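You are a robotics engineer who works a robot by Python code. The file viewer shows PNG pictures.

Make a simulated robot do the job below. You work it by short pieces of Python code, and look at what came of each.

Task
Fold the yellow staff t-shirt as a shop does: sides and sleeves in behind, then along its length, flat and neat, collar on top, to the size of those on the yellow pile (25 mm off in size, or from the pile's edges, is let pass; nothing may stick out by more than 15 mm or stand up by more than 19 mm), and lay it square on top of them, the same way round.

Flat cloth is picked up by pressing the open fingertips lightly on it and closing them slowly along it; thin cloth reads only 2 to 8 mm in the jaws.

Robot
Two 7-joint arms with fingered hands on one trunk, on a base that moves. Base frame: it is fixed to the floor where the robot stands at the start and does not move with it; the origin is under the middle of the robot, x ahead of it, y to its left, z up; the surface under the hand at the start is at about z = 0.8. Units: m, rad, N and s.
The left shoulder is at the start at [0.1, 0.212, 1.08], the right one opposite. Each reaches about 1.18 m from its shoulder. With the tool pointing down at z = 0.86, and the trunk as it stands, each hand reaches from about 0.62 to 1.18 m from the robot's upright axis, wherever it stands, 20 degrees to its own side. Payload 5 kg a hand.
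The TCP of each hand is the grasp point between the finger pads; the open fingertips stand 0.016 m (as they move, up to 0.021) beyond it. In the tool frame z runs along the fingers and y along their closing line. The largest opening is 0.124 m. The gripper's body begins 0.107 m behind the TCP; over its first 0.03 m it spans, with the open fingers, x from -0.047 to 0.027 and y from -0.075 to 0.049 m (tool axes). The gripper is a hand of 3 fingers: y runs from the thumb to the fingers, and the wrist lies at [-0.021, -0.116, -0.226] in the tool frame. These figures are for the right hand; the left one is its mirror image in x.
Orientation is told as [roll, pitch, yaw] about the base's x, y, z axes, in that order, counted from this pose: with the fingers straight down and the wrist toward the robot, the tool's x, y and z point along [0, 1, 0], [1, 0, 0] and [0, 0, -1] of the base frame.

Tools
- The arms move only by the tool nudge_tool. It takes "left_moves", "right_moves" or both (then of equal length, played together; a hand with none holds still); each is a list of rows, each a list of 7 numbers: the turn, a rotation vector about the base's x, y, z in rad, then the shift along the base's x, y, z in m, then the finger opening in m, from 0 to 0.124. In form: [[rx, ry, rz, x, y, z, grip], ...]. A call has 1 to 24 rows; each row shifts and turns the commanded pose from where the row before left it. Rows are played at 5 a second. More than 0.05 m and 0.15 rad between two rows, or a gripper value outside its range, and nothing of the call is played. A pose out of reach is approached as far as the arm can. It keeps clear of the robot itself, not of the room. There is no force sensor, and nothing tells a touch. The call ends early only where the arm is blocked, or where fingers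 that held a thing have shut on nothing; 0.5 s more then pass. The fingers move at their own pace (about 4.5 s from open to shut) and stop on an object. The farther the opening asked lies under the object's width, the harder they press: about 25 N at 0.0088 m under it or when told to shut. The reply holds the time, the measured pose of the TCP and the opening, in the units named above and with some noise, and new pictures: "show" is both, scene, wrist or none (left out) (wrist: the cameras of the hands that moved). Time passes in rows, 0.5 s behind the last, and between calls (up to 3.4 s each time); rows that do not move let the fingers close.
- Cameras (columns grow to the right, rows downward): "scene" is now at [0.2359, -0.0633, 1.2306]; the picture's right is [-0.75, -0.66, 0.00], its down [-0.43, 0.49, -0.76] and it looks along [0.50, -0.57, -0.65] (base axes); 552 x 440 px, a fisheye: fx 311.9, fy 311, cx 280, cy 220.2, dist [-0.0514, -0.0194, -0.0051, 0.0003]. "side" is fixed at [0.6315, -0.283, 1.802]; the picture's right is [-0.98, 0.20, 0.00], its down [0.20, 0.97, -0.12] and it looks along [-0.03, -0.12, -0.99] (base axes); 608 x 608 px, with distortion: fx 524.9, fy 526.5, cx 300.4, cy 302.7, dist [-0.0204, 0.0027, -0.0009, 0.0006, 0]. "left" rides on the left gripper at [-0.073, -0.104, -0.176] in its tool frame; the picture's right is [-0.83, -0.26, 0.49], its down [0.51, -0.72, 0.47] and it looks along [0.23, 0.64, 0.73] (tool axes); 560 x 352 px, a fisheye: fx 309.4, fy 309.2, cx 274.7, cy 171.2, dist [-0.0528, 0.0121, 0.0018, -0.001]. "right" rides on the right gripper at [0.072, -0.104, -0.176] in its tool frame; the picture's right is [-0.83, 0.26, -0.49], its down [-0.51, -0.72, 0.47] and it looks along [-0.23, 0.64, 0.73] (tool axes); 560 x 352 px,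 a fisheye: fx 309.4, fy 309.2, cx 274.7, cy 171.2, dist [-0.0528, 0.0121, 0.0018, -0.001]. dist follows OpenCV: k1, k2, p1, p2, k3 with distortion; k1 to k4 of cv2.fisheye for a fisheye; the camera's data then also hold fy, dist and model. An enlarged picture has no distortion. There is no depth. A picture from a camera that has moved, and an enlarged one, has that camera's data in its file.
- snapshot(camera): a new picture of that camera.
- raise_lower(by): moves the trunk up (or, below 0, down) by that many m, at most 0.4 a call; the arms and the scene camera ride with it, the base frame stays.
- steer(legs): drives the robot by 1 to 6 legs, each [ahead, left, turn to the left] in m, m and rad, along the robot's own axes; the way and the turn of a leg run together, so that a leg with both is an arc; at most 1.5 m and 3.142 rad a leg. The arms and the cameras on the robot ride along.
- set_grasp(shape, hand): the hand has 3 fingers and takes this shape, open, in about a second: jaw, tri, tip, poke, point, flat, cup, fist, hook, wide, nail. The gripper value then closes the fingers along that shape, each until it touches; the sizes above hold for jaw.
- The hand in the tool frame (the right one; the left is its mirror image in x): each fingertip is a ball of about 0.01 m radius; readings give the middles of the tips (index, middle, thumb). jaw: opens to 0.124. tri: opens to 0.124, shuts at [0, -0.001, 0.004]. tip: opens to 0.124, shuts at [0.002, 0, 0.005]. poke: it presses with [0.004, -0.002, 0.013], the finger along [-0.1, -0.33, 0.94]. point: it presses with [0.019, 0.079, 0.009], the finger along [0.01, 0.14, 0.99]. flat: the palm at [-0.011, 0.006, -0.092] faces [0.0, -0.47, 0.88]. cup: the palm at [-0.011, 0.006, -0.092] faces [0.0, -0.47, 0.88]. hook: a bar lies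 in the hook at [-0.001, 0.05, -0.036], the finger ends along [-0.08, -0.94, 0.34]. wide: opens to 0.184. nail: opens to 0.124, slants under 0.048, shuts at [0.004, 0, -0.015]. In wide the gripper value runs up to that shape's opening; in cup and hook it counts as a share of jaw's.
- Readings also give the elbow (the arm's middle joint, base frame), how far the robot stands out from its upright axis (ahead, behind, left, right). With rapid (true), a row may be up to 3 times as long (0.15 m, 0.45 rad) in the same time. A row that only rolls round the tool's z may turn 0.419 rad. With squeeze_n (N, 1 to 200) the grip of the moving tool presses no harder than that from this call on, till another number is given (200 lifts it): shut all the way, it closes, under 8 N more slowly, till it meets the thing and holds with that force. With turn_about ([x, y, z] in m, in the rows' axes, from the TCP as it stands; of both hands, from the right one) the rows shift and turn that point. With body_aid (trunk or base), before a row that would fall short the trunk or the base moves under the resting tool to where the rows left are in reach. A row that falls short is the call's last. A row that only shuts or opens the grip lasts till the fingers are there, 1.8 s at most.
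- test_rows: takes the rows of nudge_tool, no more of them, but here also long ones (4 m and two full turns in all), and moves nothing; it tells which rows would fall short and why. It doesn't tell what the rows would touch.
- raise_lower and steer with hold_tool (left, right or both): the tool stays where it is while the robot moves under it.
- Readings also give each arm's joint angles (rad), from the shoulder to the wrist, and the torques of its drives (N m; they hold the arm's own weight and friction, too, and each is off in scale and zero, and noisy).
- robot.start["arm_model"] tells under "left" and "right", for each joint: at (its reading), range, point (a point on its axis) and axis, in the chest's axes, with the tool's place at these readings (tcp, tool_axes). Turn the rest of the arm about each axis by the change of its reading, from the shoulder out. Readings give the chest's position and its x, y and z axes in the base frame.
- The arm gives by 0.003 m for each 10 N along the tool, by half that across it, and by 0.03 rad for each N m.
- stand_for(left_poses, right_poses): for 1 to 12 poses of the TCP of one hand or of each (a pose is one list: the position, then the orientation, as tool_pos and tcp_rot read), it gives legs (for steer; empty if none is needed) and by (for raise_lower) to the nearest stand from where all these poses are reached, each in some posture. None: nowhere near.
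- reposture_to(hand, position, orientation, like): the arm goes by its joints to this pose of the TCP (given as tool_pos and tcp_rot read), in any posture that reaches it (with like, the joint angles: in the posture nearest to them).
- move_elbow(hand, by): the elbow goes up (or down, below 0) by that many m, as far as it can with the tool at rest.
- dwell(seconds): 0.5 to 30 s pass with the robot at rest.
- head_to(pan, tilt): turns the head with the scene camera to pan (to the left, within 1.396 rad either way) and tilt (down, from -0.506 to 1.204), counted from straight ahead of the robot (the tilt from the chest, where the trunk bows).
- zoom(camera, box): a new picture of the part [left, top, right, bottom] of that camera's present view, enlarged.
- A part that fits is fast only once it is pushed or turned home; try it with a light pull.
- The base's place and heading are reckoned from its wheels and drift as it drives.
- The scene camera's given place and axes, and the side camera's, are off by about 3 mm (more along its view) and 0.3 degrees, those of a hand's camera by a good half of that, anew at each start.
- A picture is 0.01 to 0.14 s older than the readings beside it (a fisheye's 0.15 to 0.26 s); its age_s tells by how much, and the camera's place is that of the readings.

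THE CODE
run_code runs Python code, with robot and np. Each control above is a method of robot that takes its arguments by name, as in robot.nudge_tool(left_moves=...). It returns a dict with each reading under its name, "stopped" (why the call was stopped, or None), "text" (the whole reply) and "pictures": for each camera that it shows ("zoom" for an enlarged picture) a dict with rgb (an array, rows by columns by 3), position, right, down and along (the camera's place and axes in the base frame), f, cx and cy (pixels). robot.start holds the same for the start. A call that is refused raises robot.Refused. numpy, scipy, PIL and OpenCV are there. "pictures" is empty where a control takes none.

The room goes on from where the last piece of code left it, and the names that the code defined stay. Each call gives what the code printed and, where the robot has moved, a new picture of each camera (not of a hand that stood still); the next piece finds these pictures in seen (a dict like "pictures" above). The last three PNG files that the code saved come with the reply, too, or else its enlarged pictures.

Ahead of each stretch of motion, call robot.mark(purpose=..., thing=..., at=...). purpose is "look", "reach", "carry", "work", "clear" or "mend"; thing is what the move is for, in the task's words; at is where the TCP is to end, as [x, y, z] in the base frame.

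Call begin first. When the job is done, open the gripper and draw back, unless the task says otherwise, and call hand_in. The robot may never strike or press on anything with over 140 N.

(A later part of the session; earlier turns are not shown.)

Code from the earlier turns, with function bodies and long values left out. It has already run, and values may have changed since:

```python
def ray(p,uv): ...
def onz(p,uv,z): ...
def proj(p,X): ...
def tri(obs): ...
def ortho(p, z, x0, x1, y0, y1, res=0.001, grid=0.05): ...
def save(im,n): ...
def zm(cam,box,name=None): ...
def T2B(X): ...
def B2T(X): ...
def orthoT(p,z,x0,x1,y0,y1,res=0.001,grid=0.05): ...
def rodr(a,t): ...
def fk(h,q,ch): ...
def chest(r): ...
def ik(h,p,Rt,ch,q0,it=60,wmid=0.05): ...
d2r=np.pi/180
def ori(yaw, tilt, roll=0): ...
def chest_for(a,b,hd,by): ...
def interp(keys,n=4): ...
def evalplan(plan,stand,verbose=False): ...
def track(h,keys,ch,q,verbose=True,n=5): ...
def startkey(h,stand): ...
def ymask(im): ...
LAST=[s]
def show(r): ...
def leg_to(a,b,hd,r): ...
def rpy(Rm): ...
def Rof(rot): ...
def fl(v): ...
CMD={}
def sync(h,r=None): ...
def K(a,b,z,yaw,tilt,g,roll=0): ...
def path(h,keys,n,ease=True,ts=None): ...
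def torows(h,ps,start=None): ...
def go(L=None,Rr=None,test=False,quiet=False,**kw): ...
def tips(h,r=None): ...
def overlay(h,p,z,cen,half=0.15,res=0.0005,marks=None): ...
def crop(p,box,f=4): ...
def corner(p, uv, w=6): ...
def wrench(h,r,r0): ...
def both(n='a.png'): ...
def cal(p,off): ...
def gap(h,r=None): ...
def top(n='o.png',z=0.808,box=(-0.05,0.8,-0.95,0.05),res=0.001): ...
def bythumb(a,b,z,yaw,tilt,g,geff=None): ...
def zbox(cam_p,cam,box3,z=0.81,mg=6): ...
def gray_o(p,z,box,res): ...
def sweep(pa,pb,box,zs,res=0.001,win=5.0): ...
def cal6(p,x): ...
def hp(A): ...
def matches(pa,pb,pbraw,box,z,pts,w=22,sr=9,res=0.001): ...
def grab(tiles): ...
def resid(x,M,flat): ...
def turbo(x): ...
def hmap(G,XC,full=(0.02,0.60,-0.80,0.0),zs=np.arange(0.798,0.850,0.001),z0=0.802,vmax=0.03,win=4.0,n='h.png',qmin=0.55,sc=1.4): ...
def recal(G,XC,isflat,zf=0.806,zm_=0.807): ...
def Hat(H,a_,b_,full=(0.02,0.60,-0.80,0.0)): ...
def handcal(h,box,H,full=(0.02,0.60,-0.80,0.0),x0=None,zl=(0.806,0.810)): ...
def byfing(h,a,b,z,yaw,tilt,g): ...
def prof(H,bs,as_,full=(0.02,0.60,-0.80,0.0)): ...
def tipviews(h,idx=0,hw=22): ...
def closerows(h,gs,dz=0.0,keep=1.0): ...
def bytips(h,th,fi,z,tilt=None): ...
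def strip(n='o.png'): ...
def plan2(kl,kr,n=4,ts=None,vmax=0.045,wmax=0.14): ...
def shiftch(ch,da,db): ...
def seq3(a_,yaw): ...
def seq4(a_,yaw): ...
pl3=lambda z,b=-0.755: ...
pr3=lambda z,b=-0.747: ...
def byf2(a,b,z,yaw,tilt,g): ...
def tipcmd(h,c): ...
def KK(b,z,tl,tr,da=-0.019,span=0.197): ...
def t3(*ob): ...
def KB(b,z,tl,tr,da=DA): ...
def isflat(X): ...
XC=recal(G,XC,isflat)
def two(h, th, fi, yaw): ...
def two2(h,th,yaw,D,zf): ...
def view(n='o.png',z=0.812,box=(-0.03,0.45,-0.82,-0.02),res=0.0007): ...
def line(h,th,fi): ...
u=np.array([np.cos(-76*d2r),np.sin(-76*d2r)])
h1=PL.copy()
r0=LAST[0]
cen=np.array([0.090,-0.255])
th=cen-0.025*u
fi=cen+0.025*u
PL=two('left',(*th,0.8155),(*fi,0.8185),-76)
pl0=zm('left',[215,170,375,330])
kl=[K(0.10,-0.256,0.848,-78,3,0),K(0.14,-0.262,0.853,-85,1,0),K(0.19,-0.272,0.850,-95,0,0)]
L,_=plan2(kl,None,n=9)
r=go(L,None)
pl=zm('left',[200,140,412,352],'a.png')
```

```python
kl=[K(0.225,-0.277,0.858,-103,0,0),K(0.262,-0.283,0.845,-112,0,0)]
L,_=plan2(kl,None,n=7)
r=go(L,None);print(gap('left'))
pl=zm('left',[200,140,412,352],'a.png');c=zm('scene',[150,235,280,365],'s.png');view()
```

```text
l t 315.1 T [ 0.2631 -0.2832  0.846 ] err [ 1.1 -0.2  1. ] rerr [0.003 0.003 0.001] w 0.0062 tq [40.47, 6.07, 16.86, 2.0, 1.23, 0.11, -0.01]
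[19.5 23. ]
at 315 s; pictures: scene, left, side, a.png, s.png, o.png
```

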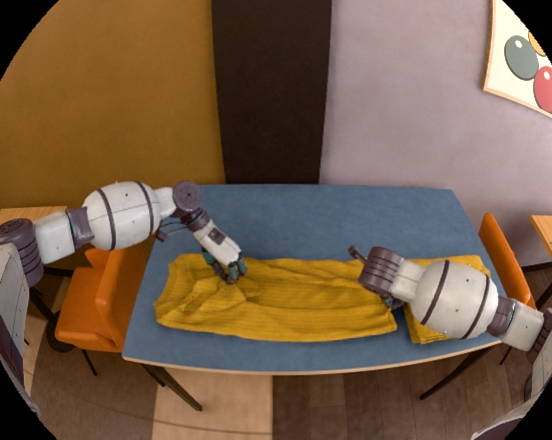

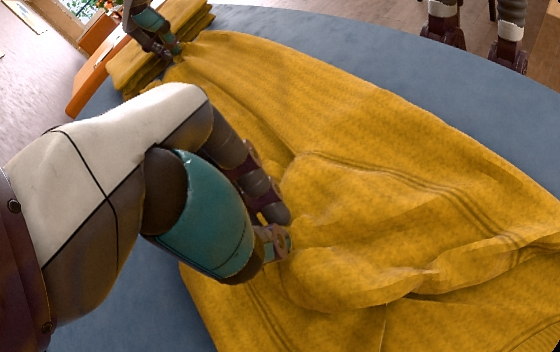

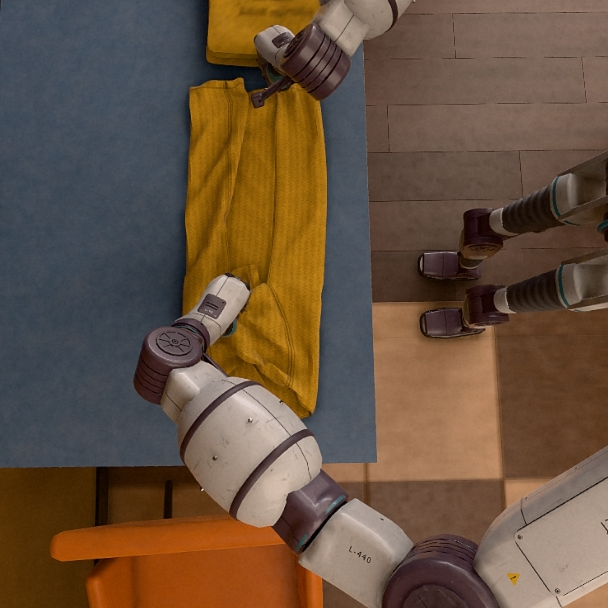

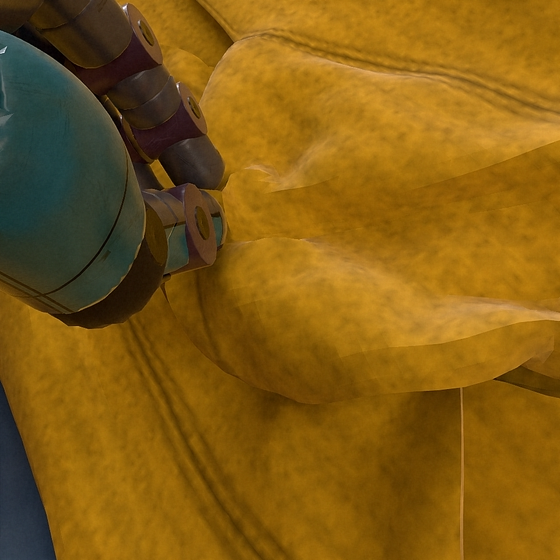

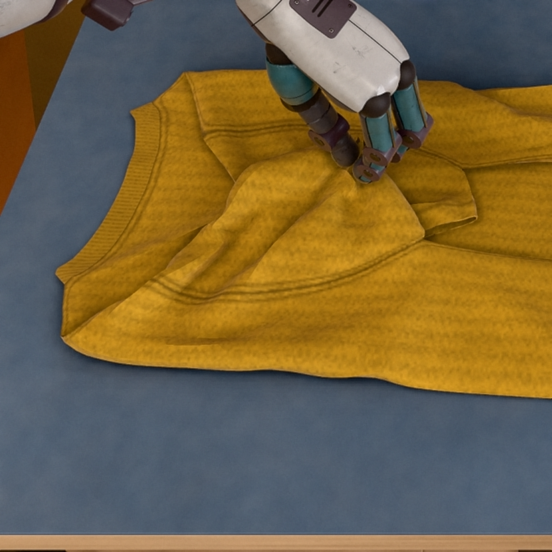

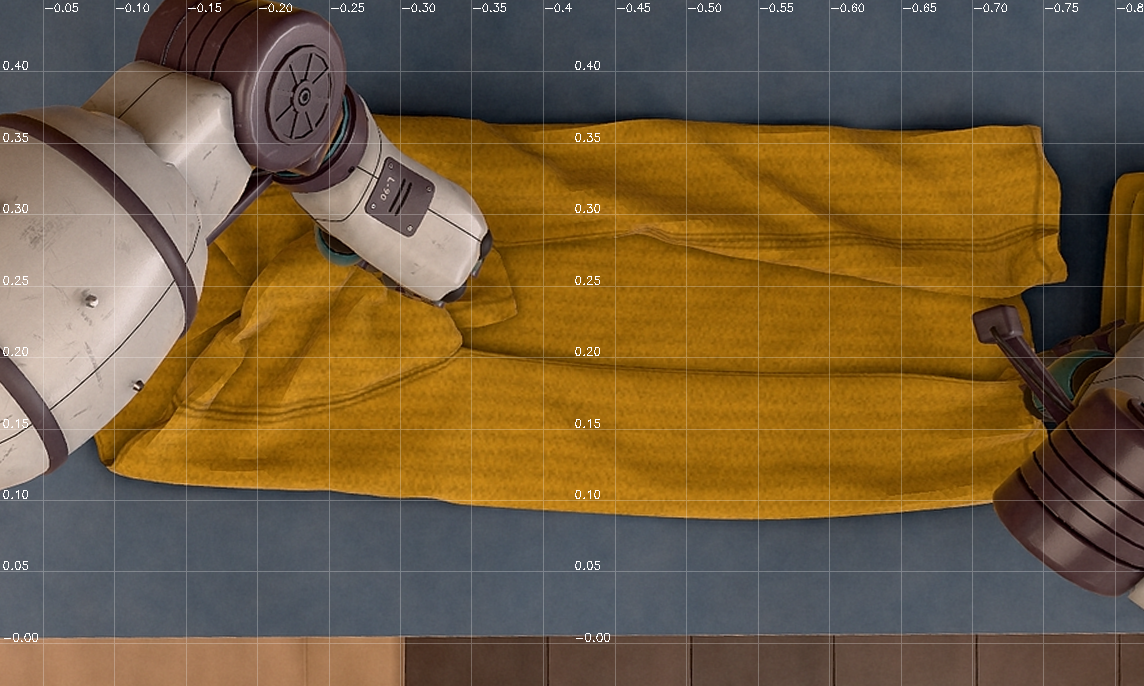

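```python
l=K(0.250,-0.280,0.829,-112,0,0)
L,_=plan2([l],None,n=4);L=list(L);q=CMD['right'].copy();Rr=[q.copy() for _ in L]
th,fi=tipcmd('right',q)
for dz,g_ in((0.0,0.006),(0.001,0.012),(0.004,0.018),(0.012,0.023),(0.028,0.028),(0.048,0.032),(0.062,0.036)):
    p=l.copy();p[2]+=dz;p[6]=g_;L.append(p)
    Rr.append(byf2(fi[0]+0.0004*len(Rr),fi[1]-0.002*min(1,g_/0.018),fi[2]+dz+0.003*min(1,g_/0.012),q[3],q[4],g_))
t=go(L,Rr,test=True)
if 'every row' in t['text']:
    r=go(L,Rr)
    pl=zm('left',[200,100,452,352],'a.png');c=zm('scene',[150,235,280,365],'s.png');view()
```

```text
left 11 max step [0.02 0.  ]
right 11 max step [0.02 0.  ]
every row is in reach
left fingertips at the last pose, as now bent (base frame): [[0.706, -0.413, 0.887], [0.727, -0.422, 0.889], [0.721, -0.4, 0.891]]
right fingertips at the last pose, as now bent (base frame): [[0.581, -0.827, 0.896], [0.555, -0.833, 0.897], [0.568, -0.821, 0.899]]
l t 318.1 T [ 0.2504 -0.2787  0.8915] err [0.4 1.3 0.5] rerr [0.003 0.001 0.001] w 0.0339 tq [40.08, 6.12, 18.59, 1.79, 1.4, 0.0, -0.04]
r t 318.1 T [ 0.1825 -0.7173  0.8999] err [-1.2  1.3 -1.1] rerr [ 0.001 -0.002  0.003] w 0.0335 tq [25.37, 14.01, 16.8, 9.28, -0.89, -0.3, -0.11]
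at 318 s; pictures: scene, right, left, side, a.png, s.png, o.png
```

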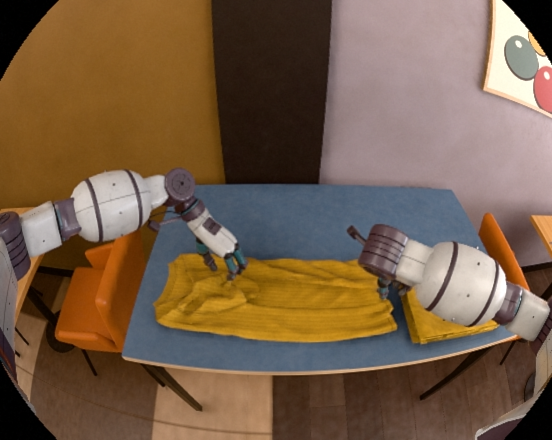

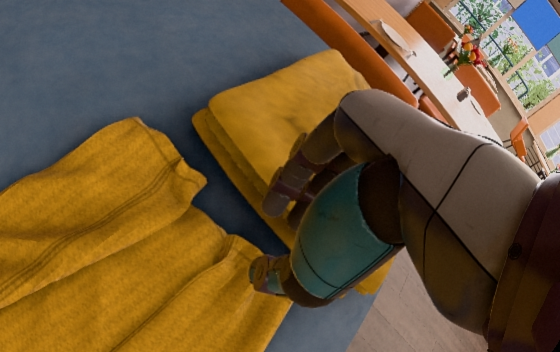

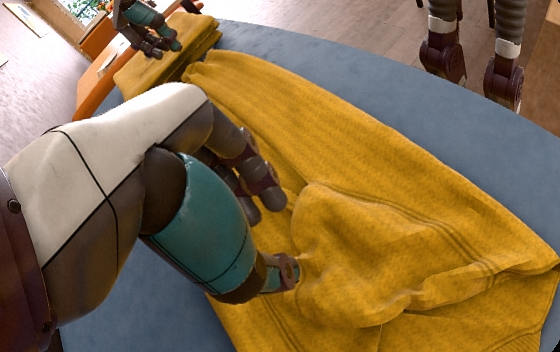

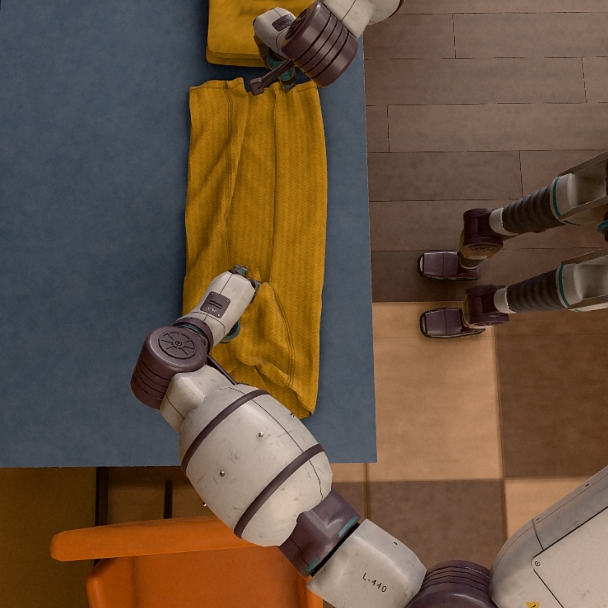

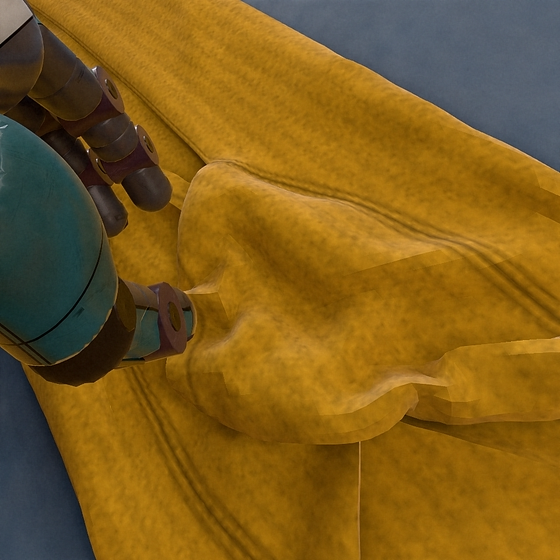

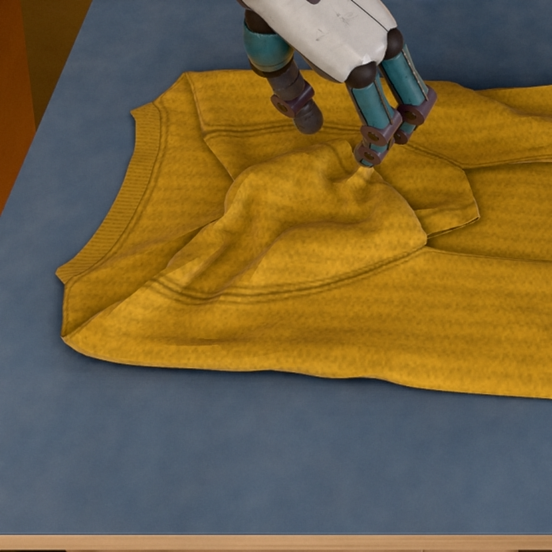

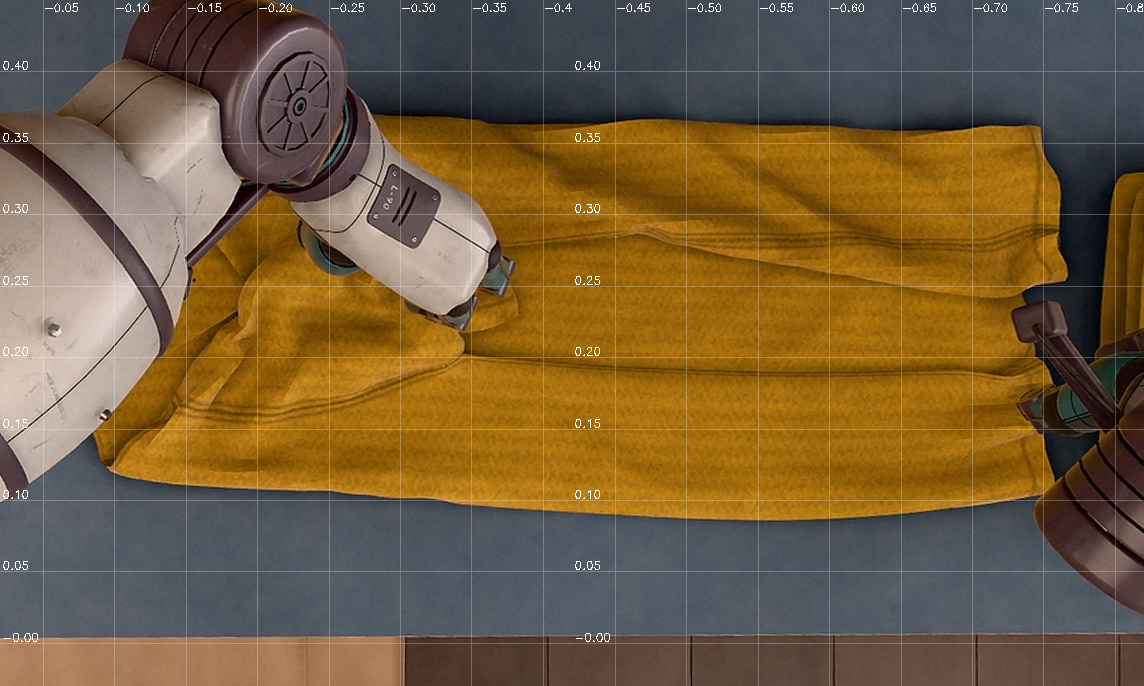

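```python
T5=[(0.06,0.40,-0.42,-0.10),(0.06,0.40,-0.78,-0.42)]
G=grab(T5)
H=hmap(G,XC,full=(0.06,0.40,-0.78,-0.10),zs=np.arange(0.798,0.865,0.001),vmax=0.05,sc=1.6)
```

```text
at 318 s; pictures: h.png
```

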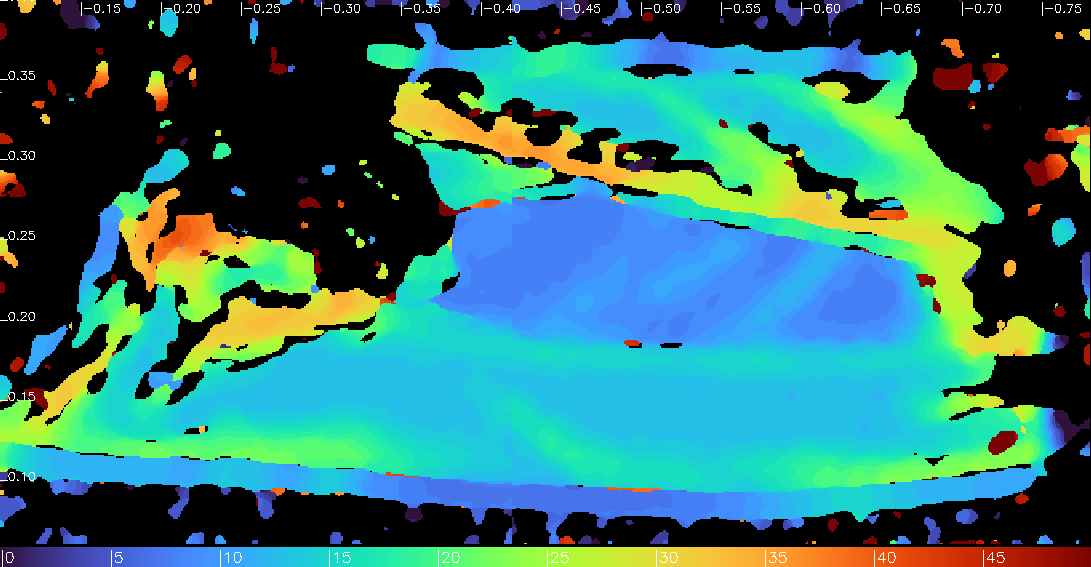

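```python
def ridge(h,cen,yaw,D,zt,zf):
    u=np.array([np.cos(yaw*d2r),np.sin(yaw*d2r)]);cen=np.array(cen)
    return two(h,(*(cen-D/2*u),zt),(*(cen+D/2*u),zf),yaw)
PL=ridge('left',(0.308,-0.465),-15,0.048,0.816,0.817);PR=ridge('right',(0.278,-0.705),20,0.048,0.816,0.817)
h1=PL.copy();h1[2]=0.88;h2=PR.copy();h2[2]=0.885
L,Rr=plan2([K(0.28,-0.38,0.905,-62,0,0.033),h1],[K(0.235,-0.708,0.905,-25,0,0.033),h2],n=8)
t=go(L,Rr,test=True)
if 'every row' in t['text']:
    robot.mark(purpose='mend',thing='yellow staff t-shirt: draw the far flap flat by its seam',at=list(T2B(PL[:3])))
    r=go(L,Rr)
    ims=[overlay(h,robot.snapshot(camera=h)['pictures'][h],0.827,CMD[h][:2],half=0.12,res=0.0004)[:600,:600] for h in('left','right')]
    save(np.hstack(ims),'b.png');view()
    ps=zm('side',[200,250,340,420],'a.png')
```

```text
left 15 max step [0.016 0.135]
right 15 max step [0.009 0.124]
every row is in reach
left fingertips at the last pose, as now bent (base frame): [[0.761, -0.618, 0.878], [0.771, -0.597, 0.878], [0.715, -0.586, 0.875]]
right fingertips at the last pose, as now bent (base frame): [[0.69, -0.816, 0.881], [0.694, -0.84, 0.881], [0.637, -0.833, 0.878]]
l t 321.7 T [ 0.3083 -0.4643  0.8804] err [0.7 0.5 0.4] rerr [-0.    -0.001 -0.005] w 0.0289 tq [39.49, 2.32, 18.91, 4.41, -0.95, 0.61, -0.05]
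r t 321.7 T [ 0.2771 -0.7041  0.8848] err [-0.4  1.1 -0.2] rerr [-0.001  0.001 -0.001] w 0.0293 tq [26.05, 15.58, 19.11, 7.08, -0.13, 1.33, -0.03]
at 322 s; pictures: scene, right, left, side, b.png, o.png, a.png
```

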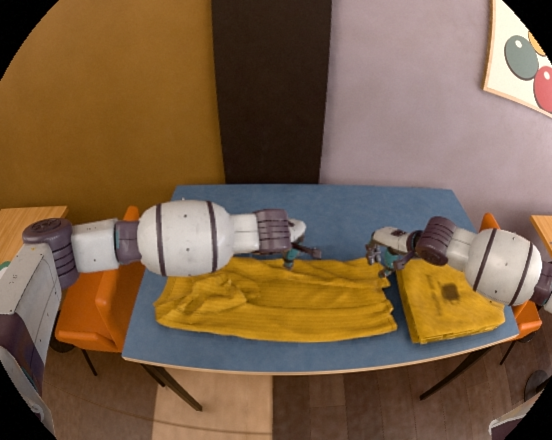

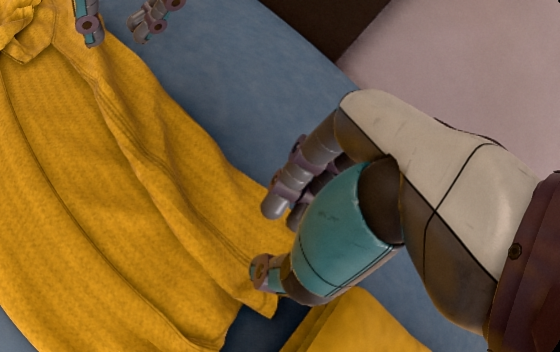

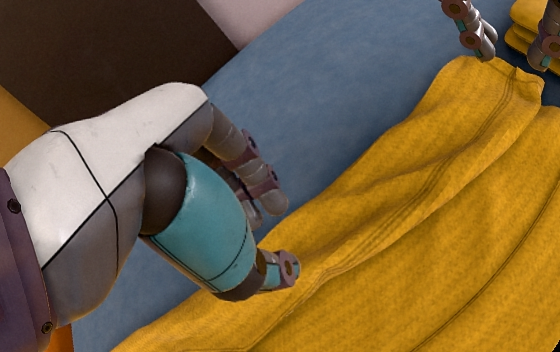

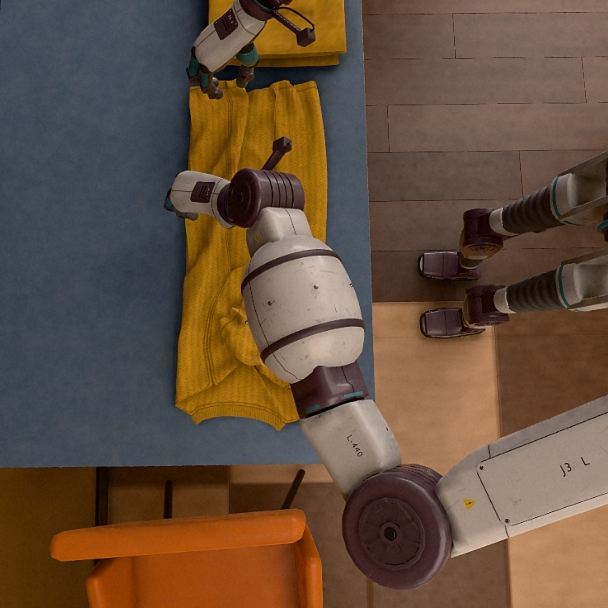

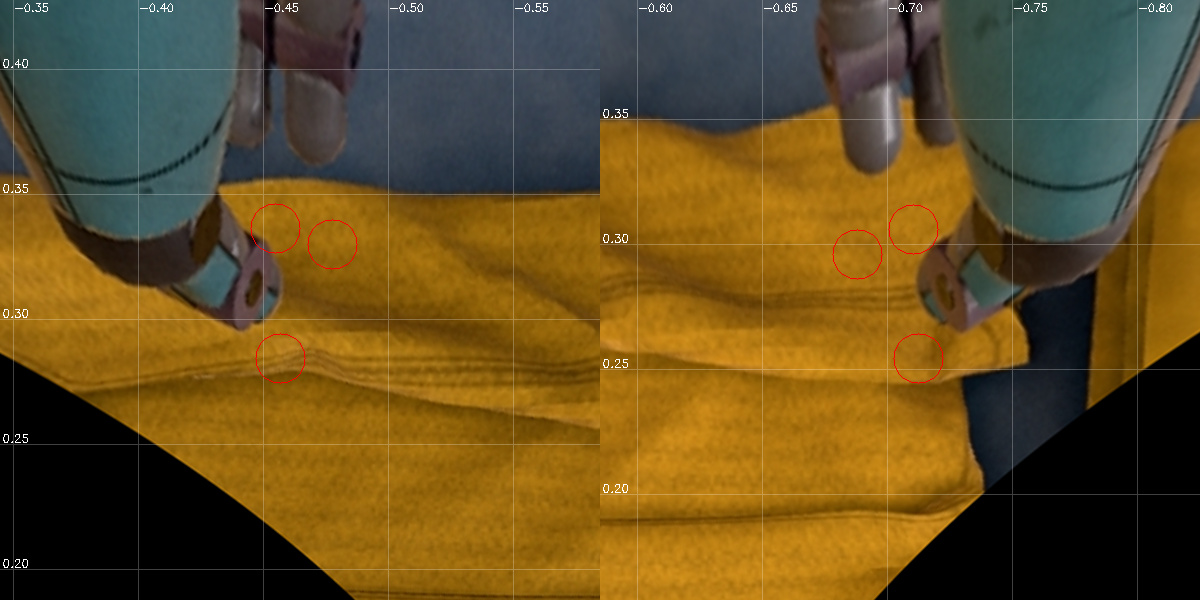

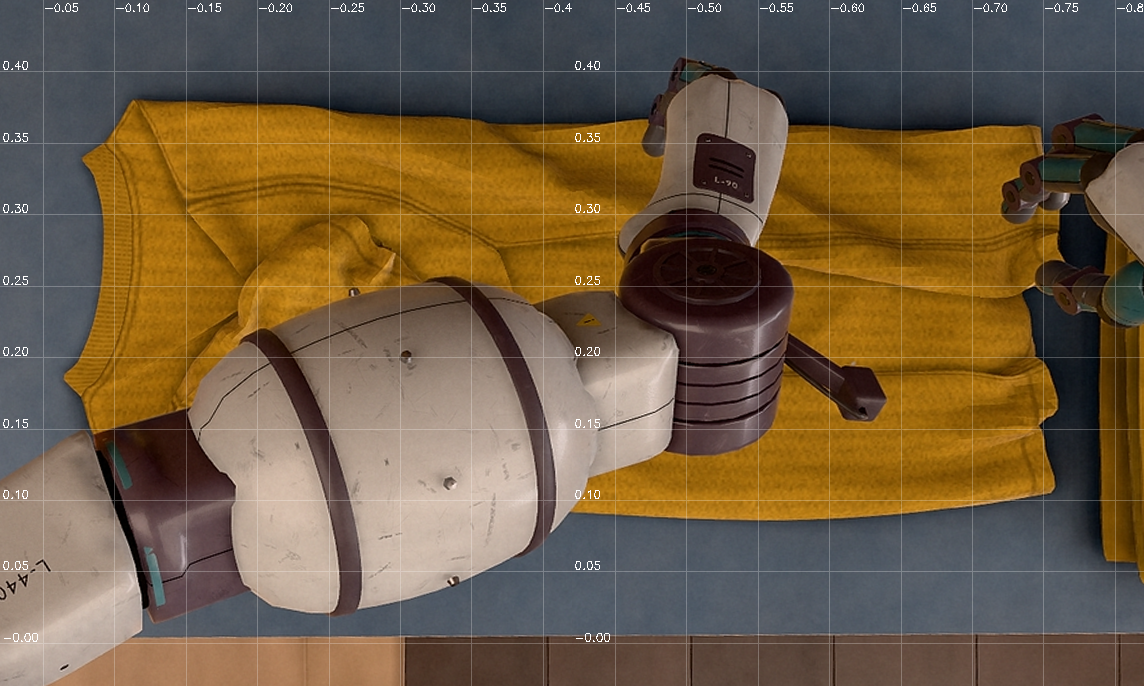

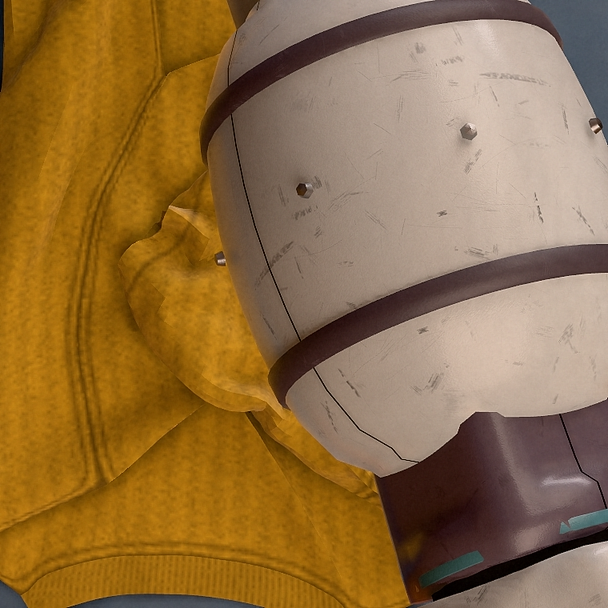

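```python
r0=LAST[0]
PL=ridge('left',(0.302,-0.50),-15,0.046,0.8152,0.8165);PR=ridge('right',(0.277,-0.703),20,0.048,0.8155,0.8165)
m1=PL.copy();m1[2]=0.848;m2=PR.copy();m2[2]=0.848
L,Rr=plan2([m1,PL],[m2,PR],n=7)
r=go(L,Rr)
for h in('left','right'): print(tips(h),wrench(h,r,r0))
a=zm('left',[215,170,375,330]);b=zm('right',[180,170,340,330]);save(np.hstack([a['rgb'],b['rgb']]),'a.png')
```

```text
l t 323.5 T [ 0.302  -0.4987  0.8217] err [0.5 1.1 1.9] rerr [ 0.002  0.001 -0.002] w 0.0269 tq [37.64, 0.57, 17.1, 5.05, -0.9, 0.55, -0.04]
r t 323.5 T [ 0.2754 -0.7024  0.8214] err [-1.2  0.8  1.4] rerr [-0.001  0.003 -0.001] w 0.0293 tq [23.34, 16.17, 16.01, 6.0, -0.07, 0.89, -0.18]
[[ 0.3223 -0.5123  0.8182]
 [ 0.3281 -0.4902  0.8188]
 [ 0.279  -0.4933  0.815 ]] [0.4442 1.379  2.4013]
[[ 0.2941 -0.6865  0.8177]
 [ 0.3038 -0.709   0.8179]
 [ 0.2523 -0.7108  0.8157]] [0.3102 0.526  4.3332]
at 324 s; pictures: scene, right, left, side, a.png
```

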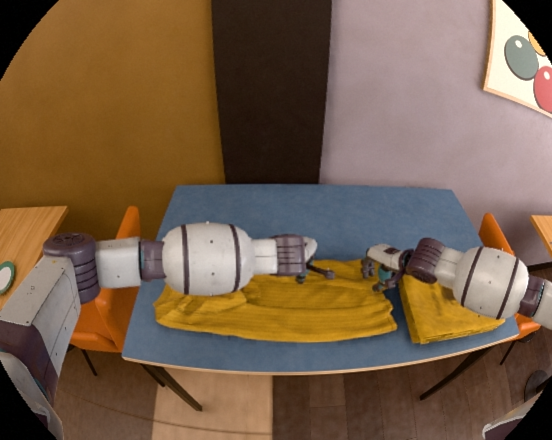

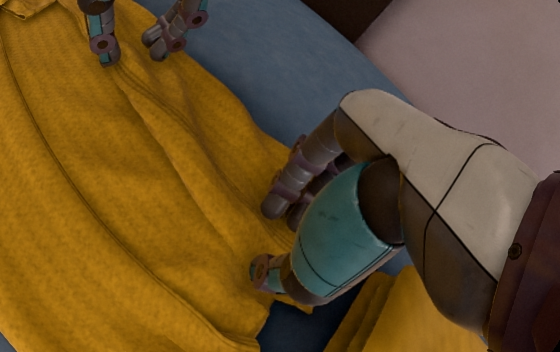

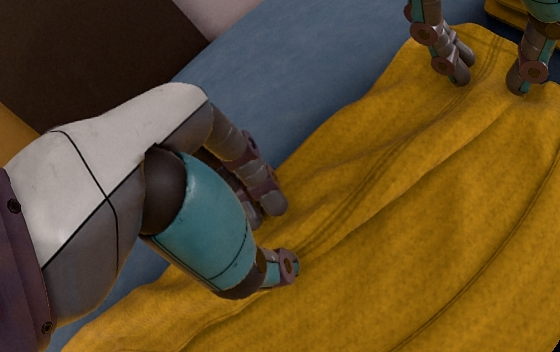

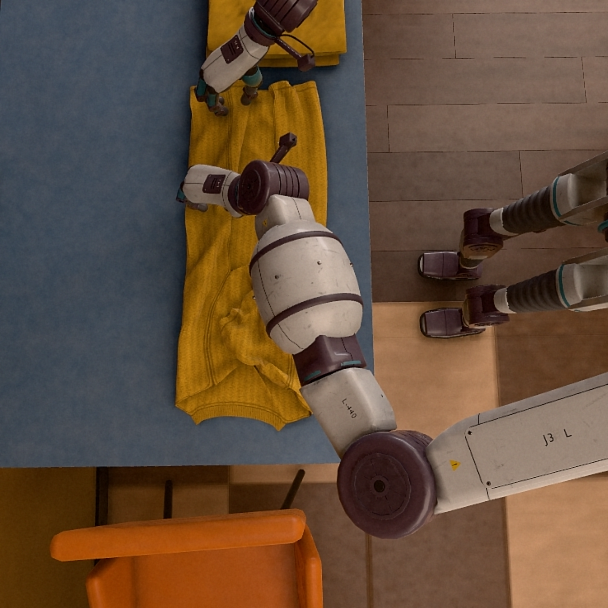

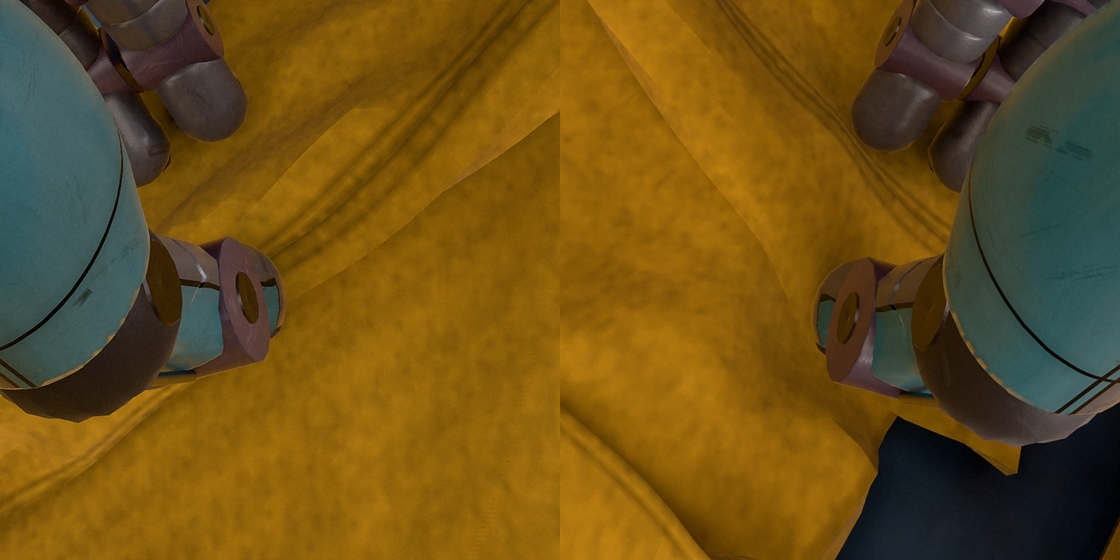

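```python
CMD['right'][2]+=0.0
gs=[0.023,0.018,0.013,0.008,0.0,0.0,0.0]
L=closerows('left',gs,dz=0.0002,keep=0.7);Rr=closerows('right',gs,dz=0.001,keep=0.7)
r=go(L,Rr)
print(gap('left'),gap('right'))
l=CMD['left'].copy();l[2]=0.862;l[0]-=0.002;q=CMD['right'].copy();q[2]=0.865;q[0]-=0.002
L,Rr=plan2([l],[q],n=5)
r=go(L,Rr);print(gap('left'),gap('right'))
a=zm('left',[200,0,552,352]);b=zm('right',[20,0,372,352]);save(np.hstack([a['rgb'],b['rgb']]),'a.png');c=zm('scene',[240,220,410,370],'s.png');view()
```

```text
l t 325.9 T [ 0.2955 -0.4974  0.821 ] err [0.9 0.6 1. ] rerr [ 0.002  0.    -0.004] w 0.009 tq [37.84, 0.56, 17.05, 5.1, -0.74, 0.49, -0.08]
r t 325.9 T [ 0.2688 -0.7046  0.8211] err [-0.3  1.3  0.1] rerr [-0.001  0.001 -0.001] w 0.0043 tq [24.67, 17.5, 17.85, 7.41, -0.13, 1.14, -0.14]
[21.7 26. ] [17.8 17.6]
l t 327.4 T [ 0.2937 -0.4969  0.8624] err [1.1 1.1 0.4] rerr [ 0.002  0.    -0.002] w 0.0047 tq [38.43, 0.24, 17.96, 4.52, -0.94, 0.53, -0.06]
r t 327.4 T [ 0.2665 -0.7049  0.8645] err [-0.7  0.9 -0.5] rerr [-0.001  0.001 -0.001] w 0.0035 tq [25.73, 16.63, 18.76, 6.9, -0.14, 1.3, -0.11]
[21.1 24.6] [17.1 17. ]
at 328 s; pictures: scene, right, left, side, a.png, s.png, o.png
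```

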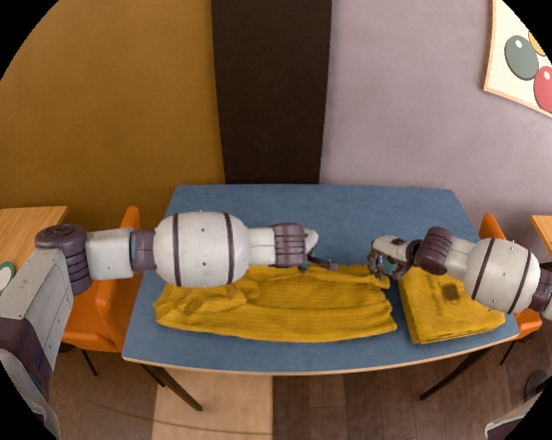

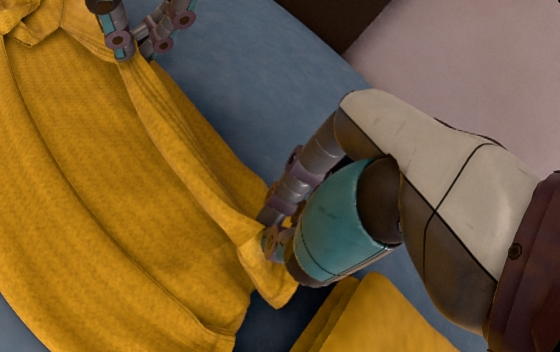

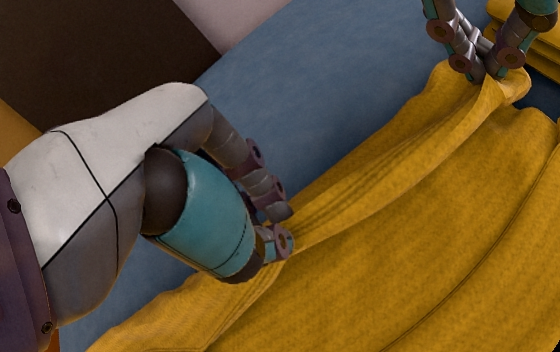

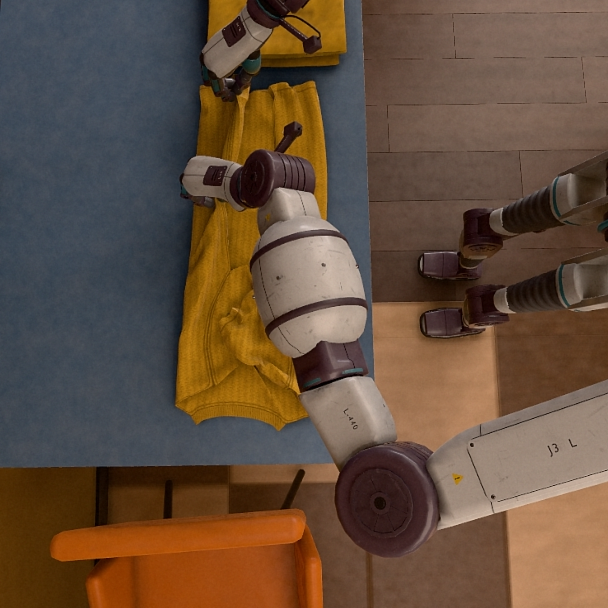

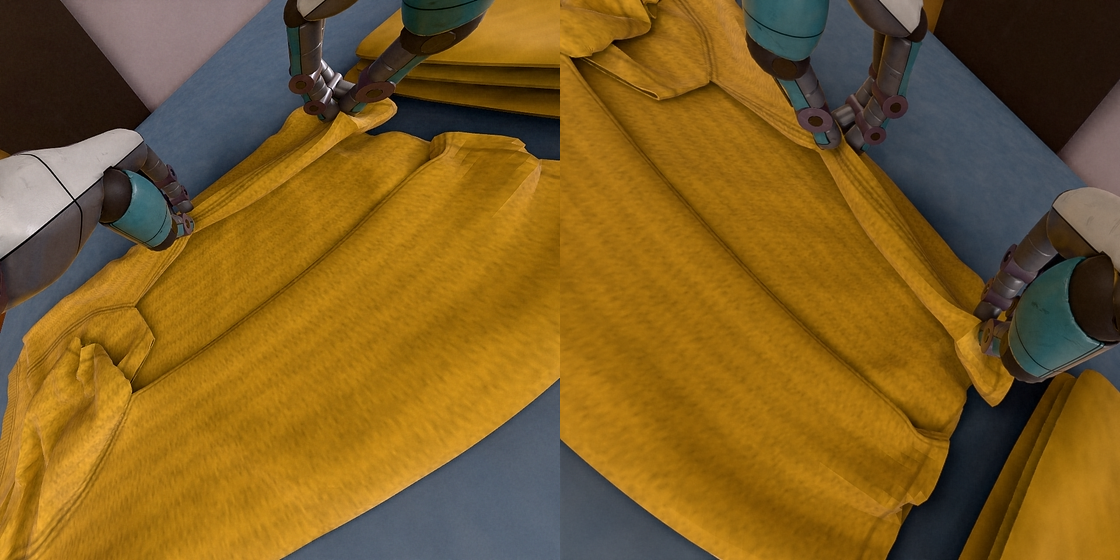

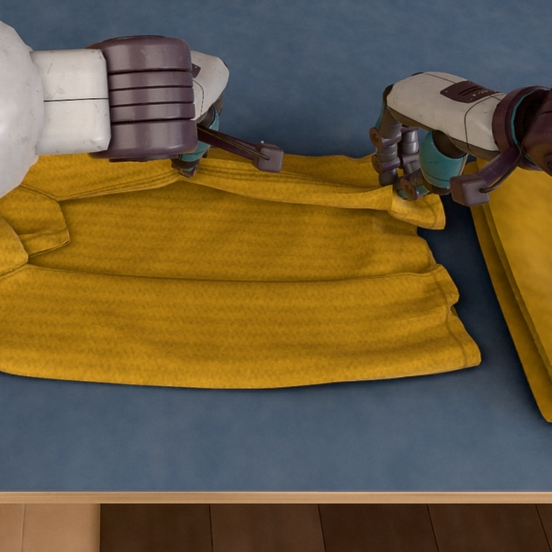

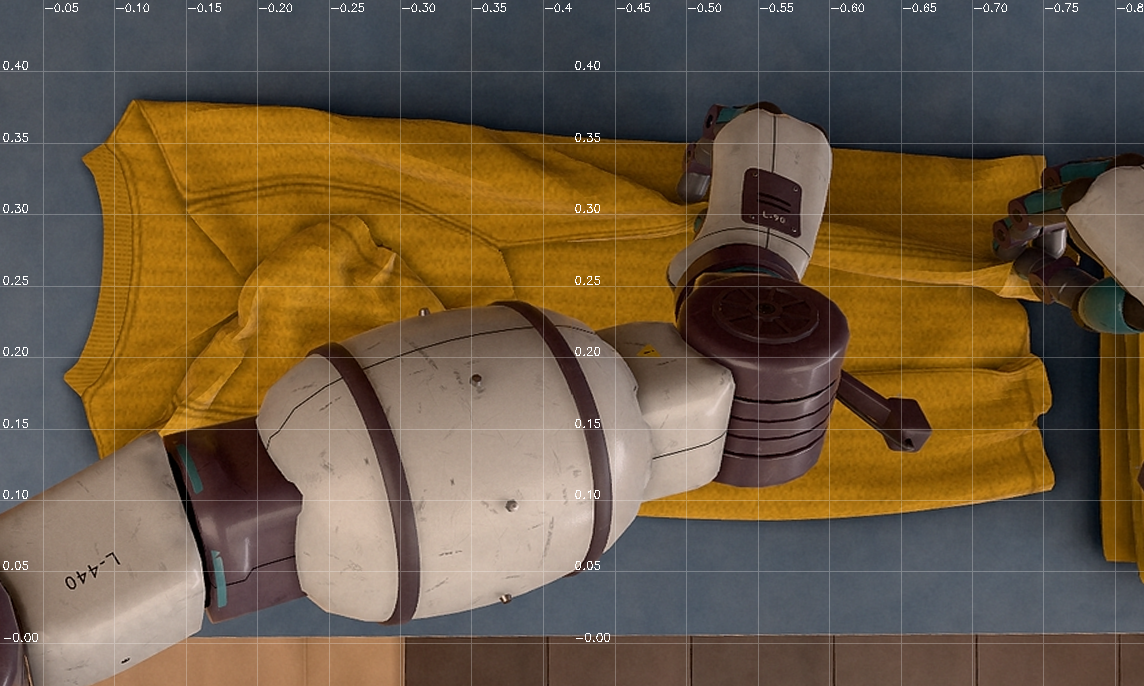

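```python
kl=[K(0.32,-0.494,0.885,-15,0,0),K(0.362,-0.49,0.885,-15,-4,0)]
kr=[K(0.315,-0.705,0.905,20,0,0),K(0.39,-0.702,0.89,20,-6,0)]
L,Rr=plan2(kl,kr,n=8)
r=go(L,Rr);print(gap('left'),gap('right'))
a=zm('left',[200,0,552,352]);b=zm('right',[20,0,372,352]);save(np.hstack([a['rgb'],b['rgb']]),'a.png');c=zm('scene',[240,210,410,370],'s.png');view()
```

```text
l t 330.1 T [ 0.3629 -0.4895  0.8862] err [0.9 0.5 1.2] rerr [ 0.001 -0.006 -0.004] w 0.0047 tq [42.89, 0.34, 18.4, 2.99, -0.67, 0.63, -0.04]
r t 330.1 T [ 0.389  -0.7015  0.8897] err [-1.   0.5 -0.3] rerr [-0.     0.     0.003] w 0.0035 tq [34.56, 10.72, 19.85, 5.28, -0.04, 1.43, -0.15]
[22.8 25.9] [17.1 17. ]
at 331 s; pictures: scene, right, left, side, a.png, s.png, o.png
```

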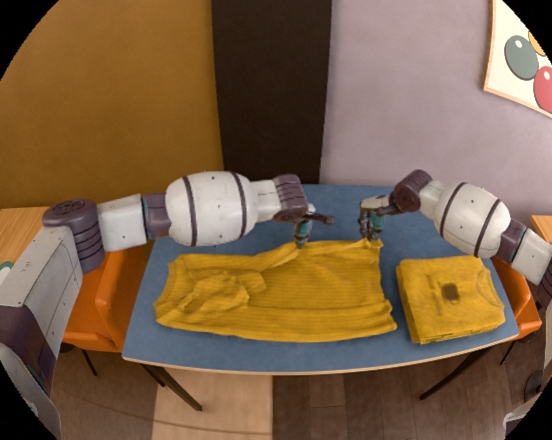

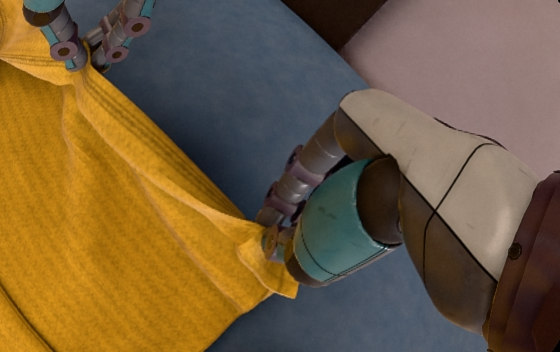

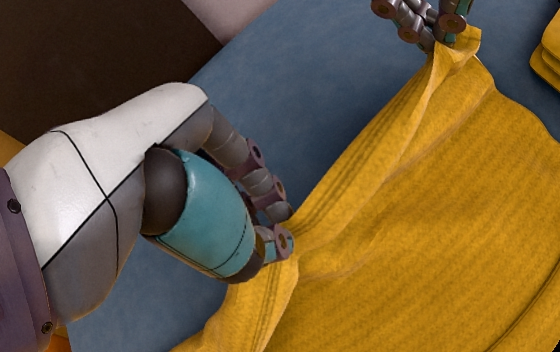

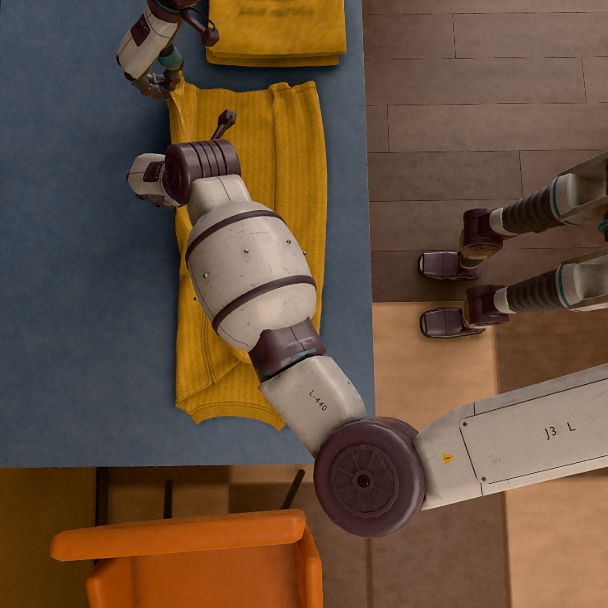

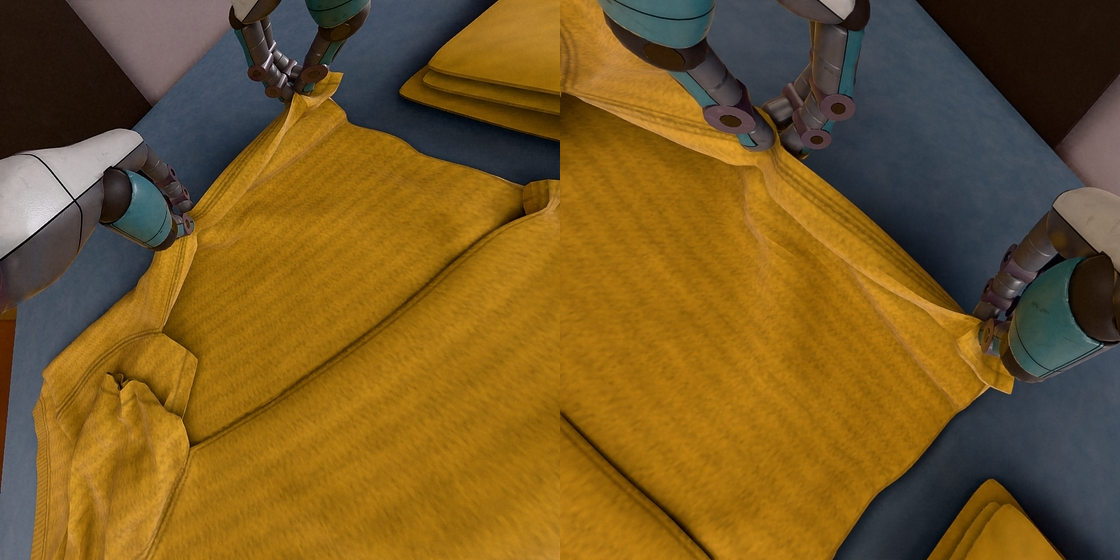

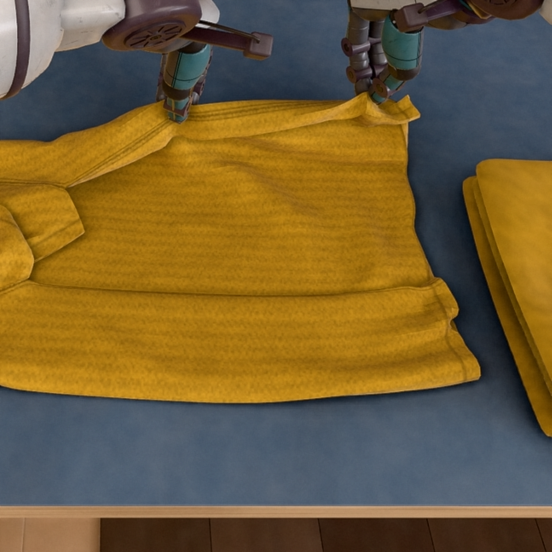

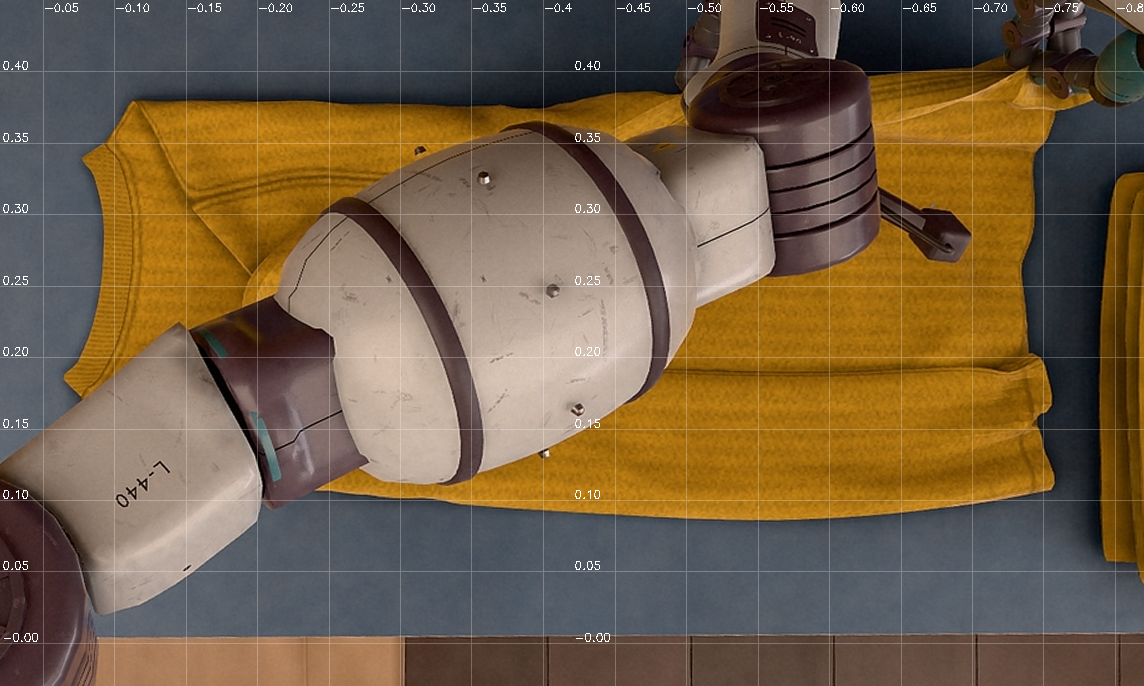

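```python
kl=[K(0.398,-0.488,0.875,-15,-10,0)]
kr=[K(0.462,-0.70,0.868,20,-14,0)]
L,Rr=plan2(kl,kr,n=6)
r=go(L,Rr);print(gap('left'),gap('right'))
a=zm('left',[200,0,552,352]);b=zm('right',[20,0,372,352]);save(np.hstack([a['rgb'],b['rgb']]),'a.png');c=zm('scene',[240,200,410,370],'s.png');view(box=(0.02,0.5,-0.82,-0.02))
```

```text
l t 332.6 T [ 0.3987 -0.4873  0.8759] err [0.7 0.7 0.9] rerr [-0.004  0.001 -0.004] w 0.0043 tq [45.15, 1.25, 17.06, 2.06, -0.53, 0.53, -0.15]
r t 332.6 T [ 0.4614 -0.6992  0.8678] err [-0.6  0.8 -0.2] rerr [ 0.003 -0.002  0.   ] w 0.0035 tq [41.17, 9.49, 17.03, 4.57, -0.14, 1.2, -0.21]
[22.8 25.9] [17.1 17. ]
at 333 s; pictures: scene, right, left, side, a.png, s.png, o.png
```

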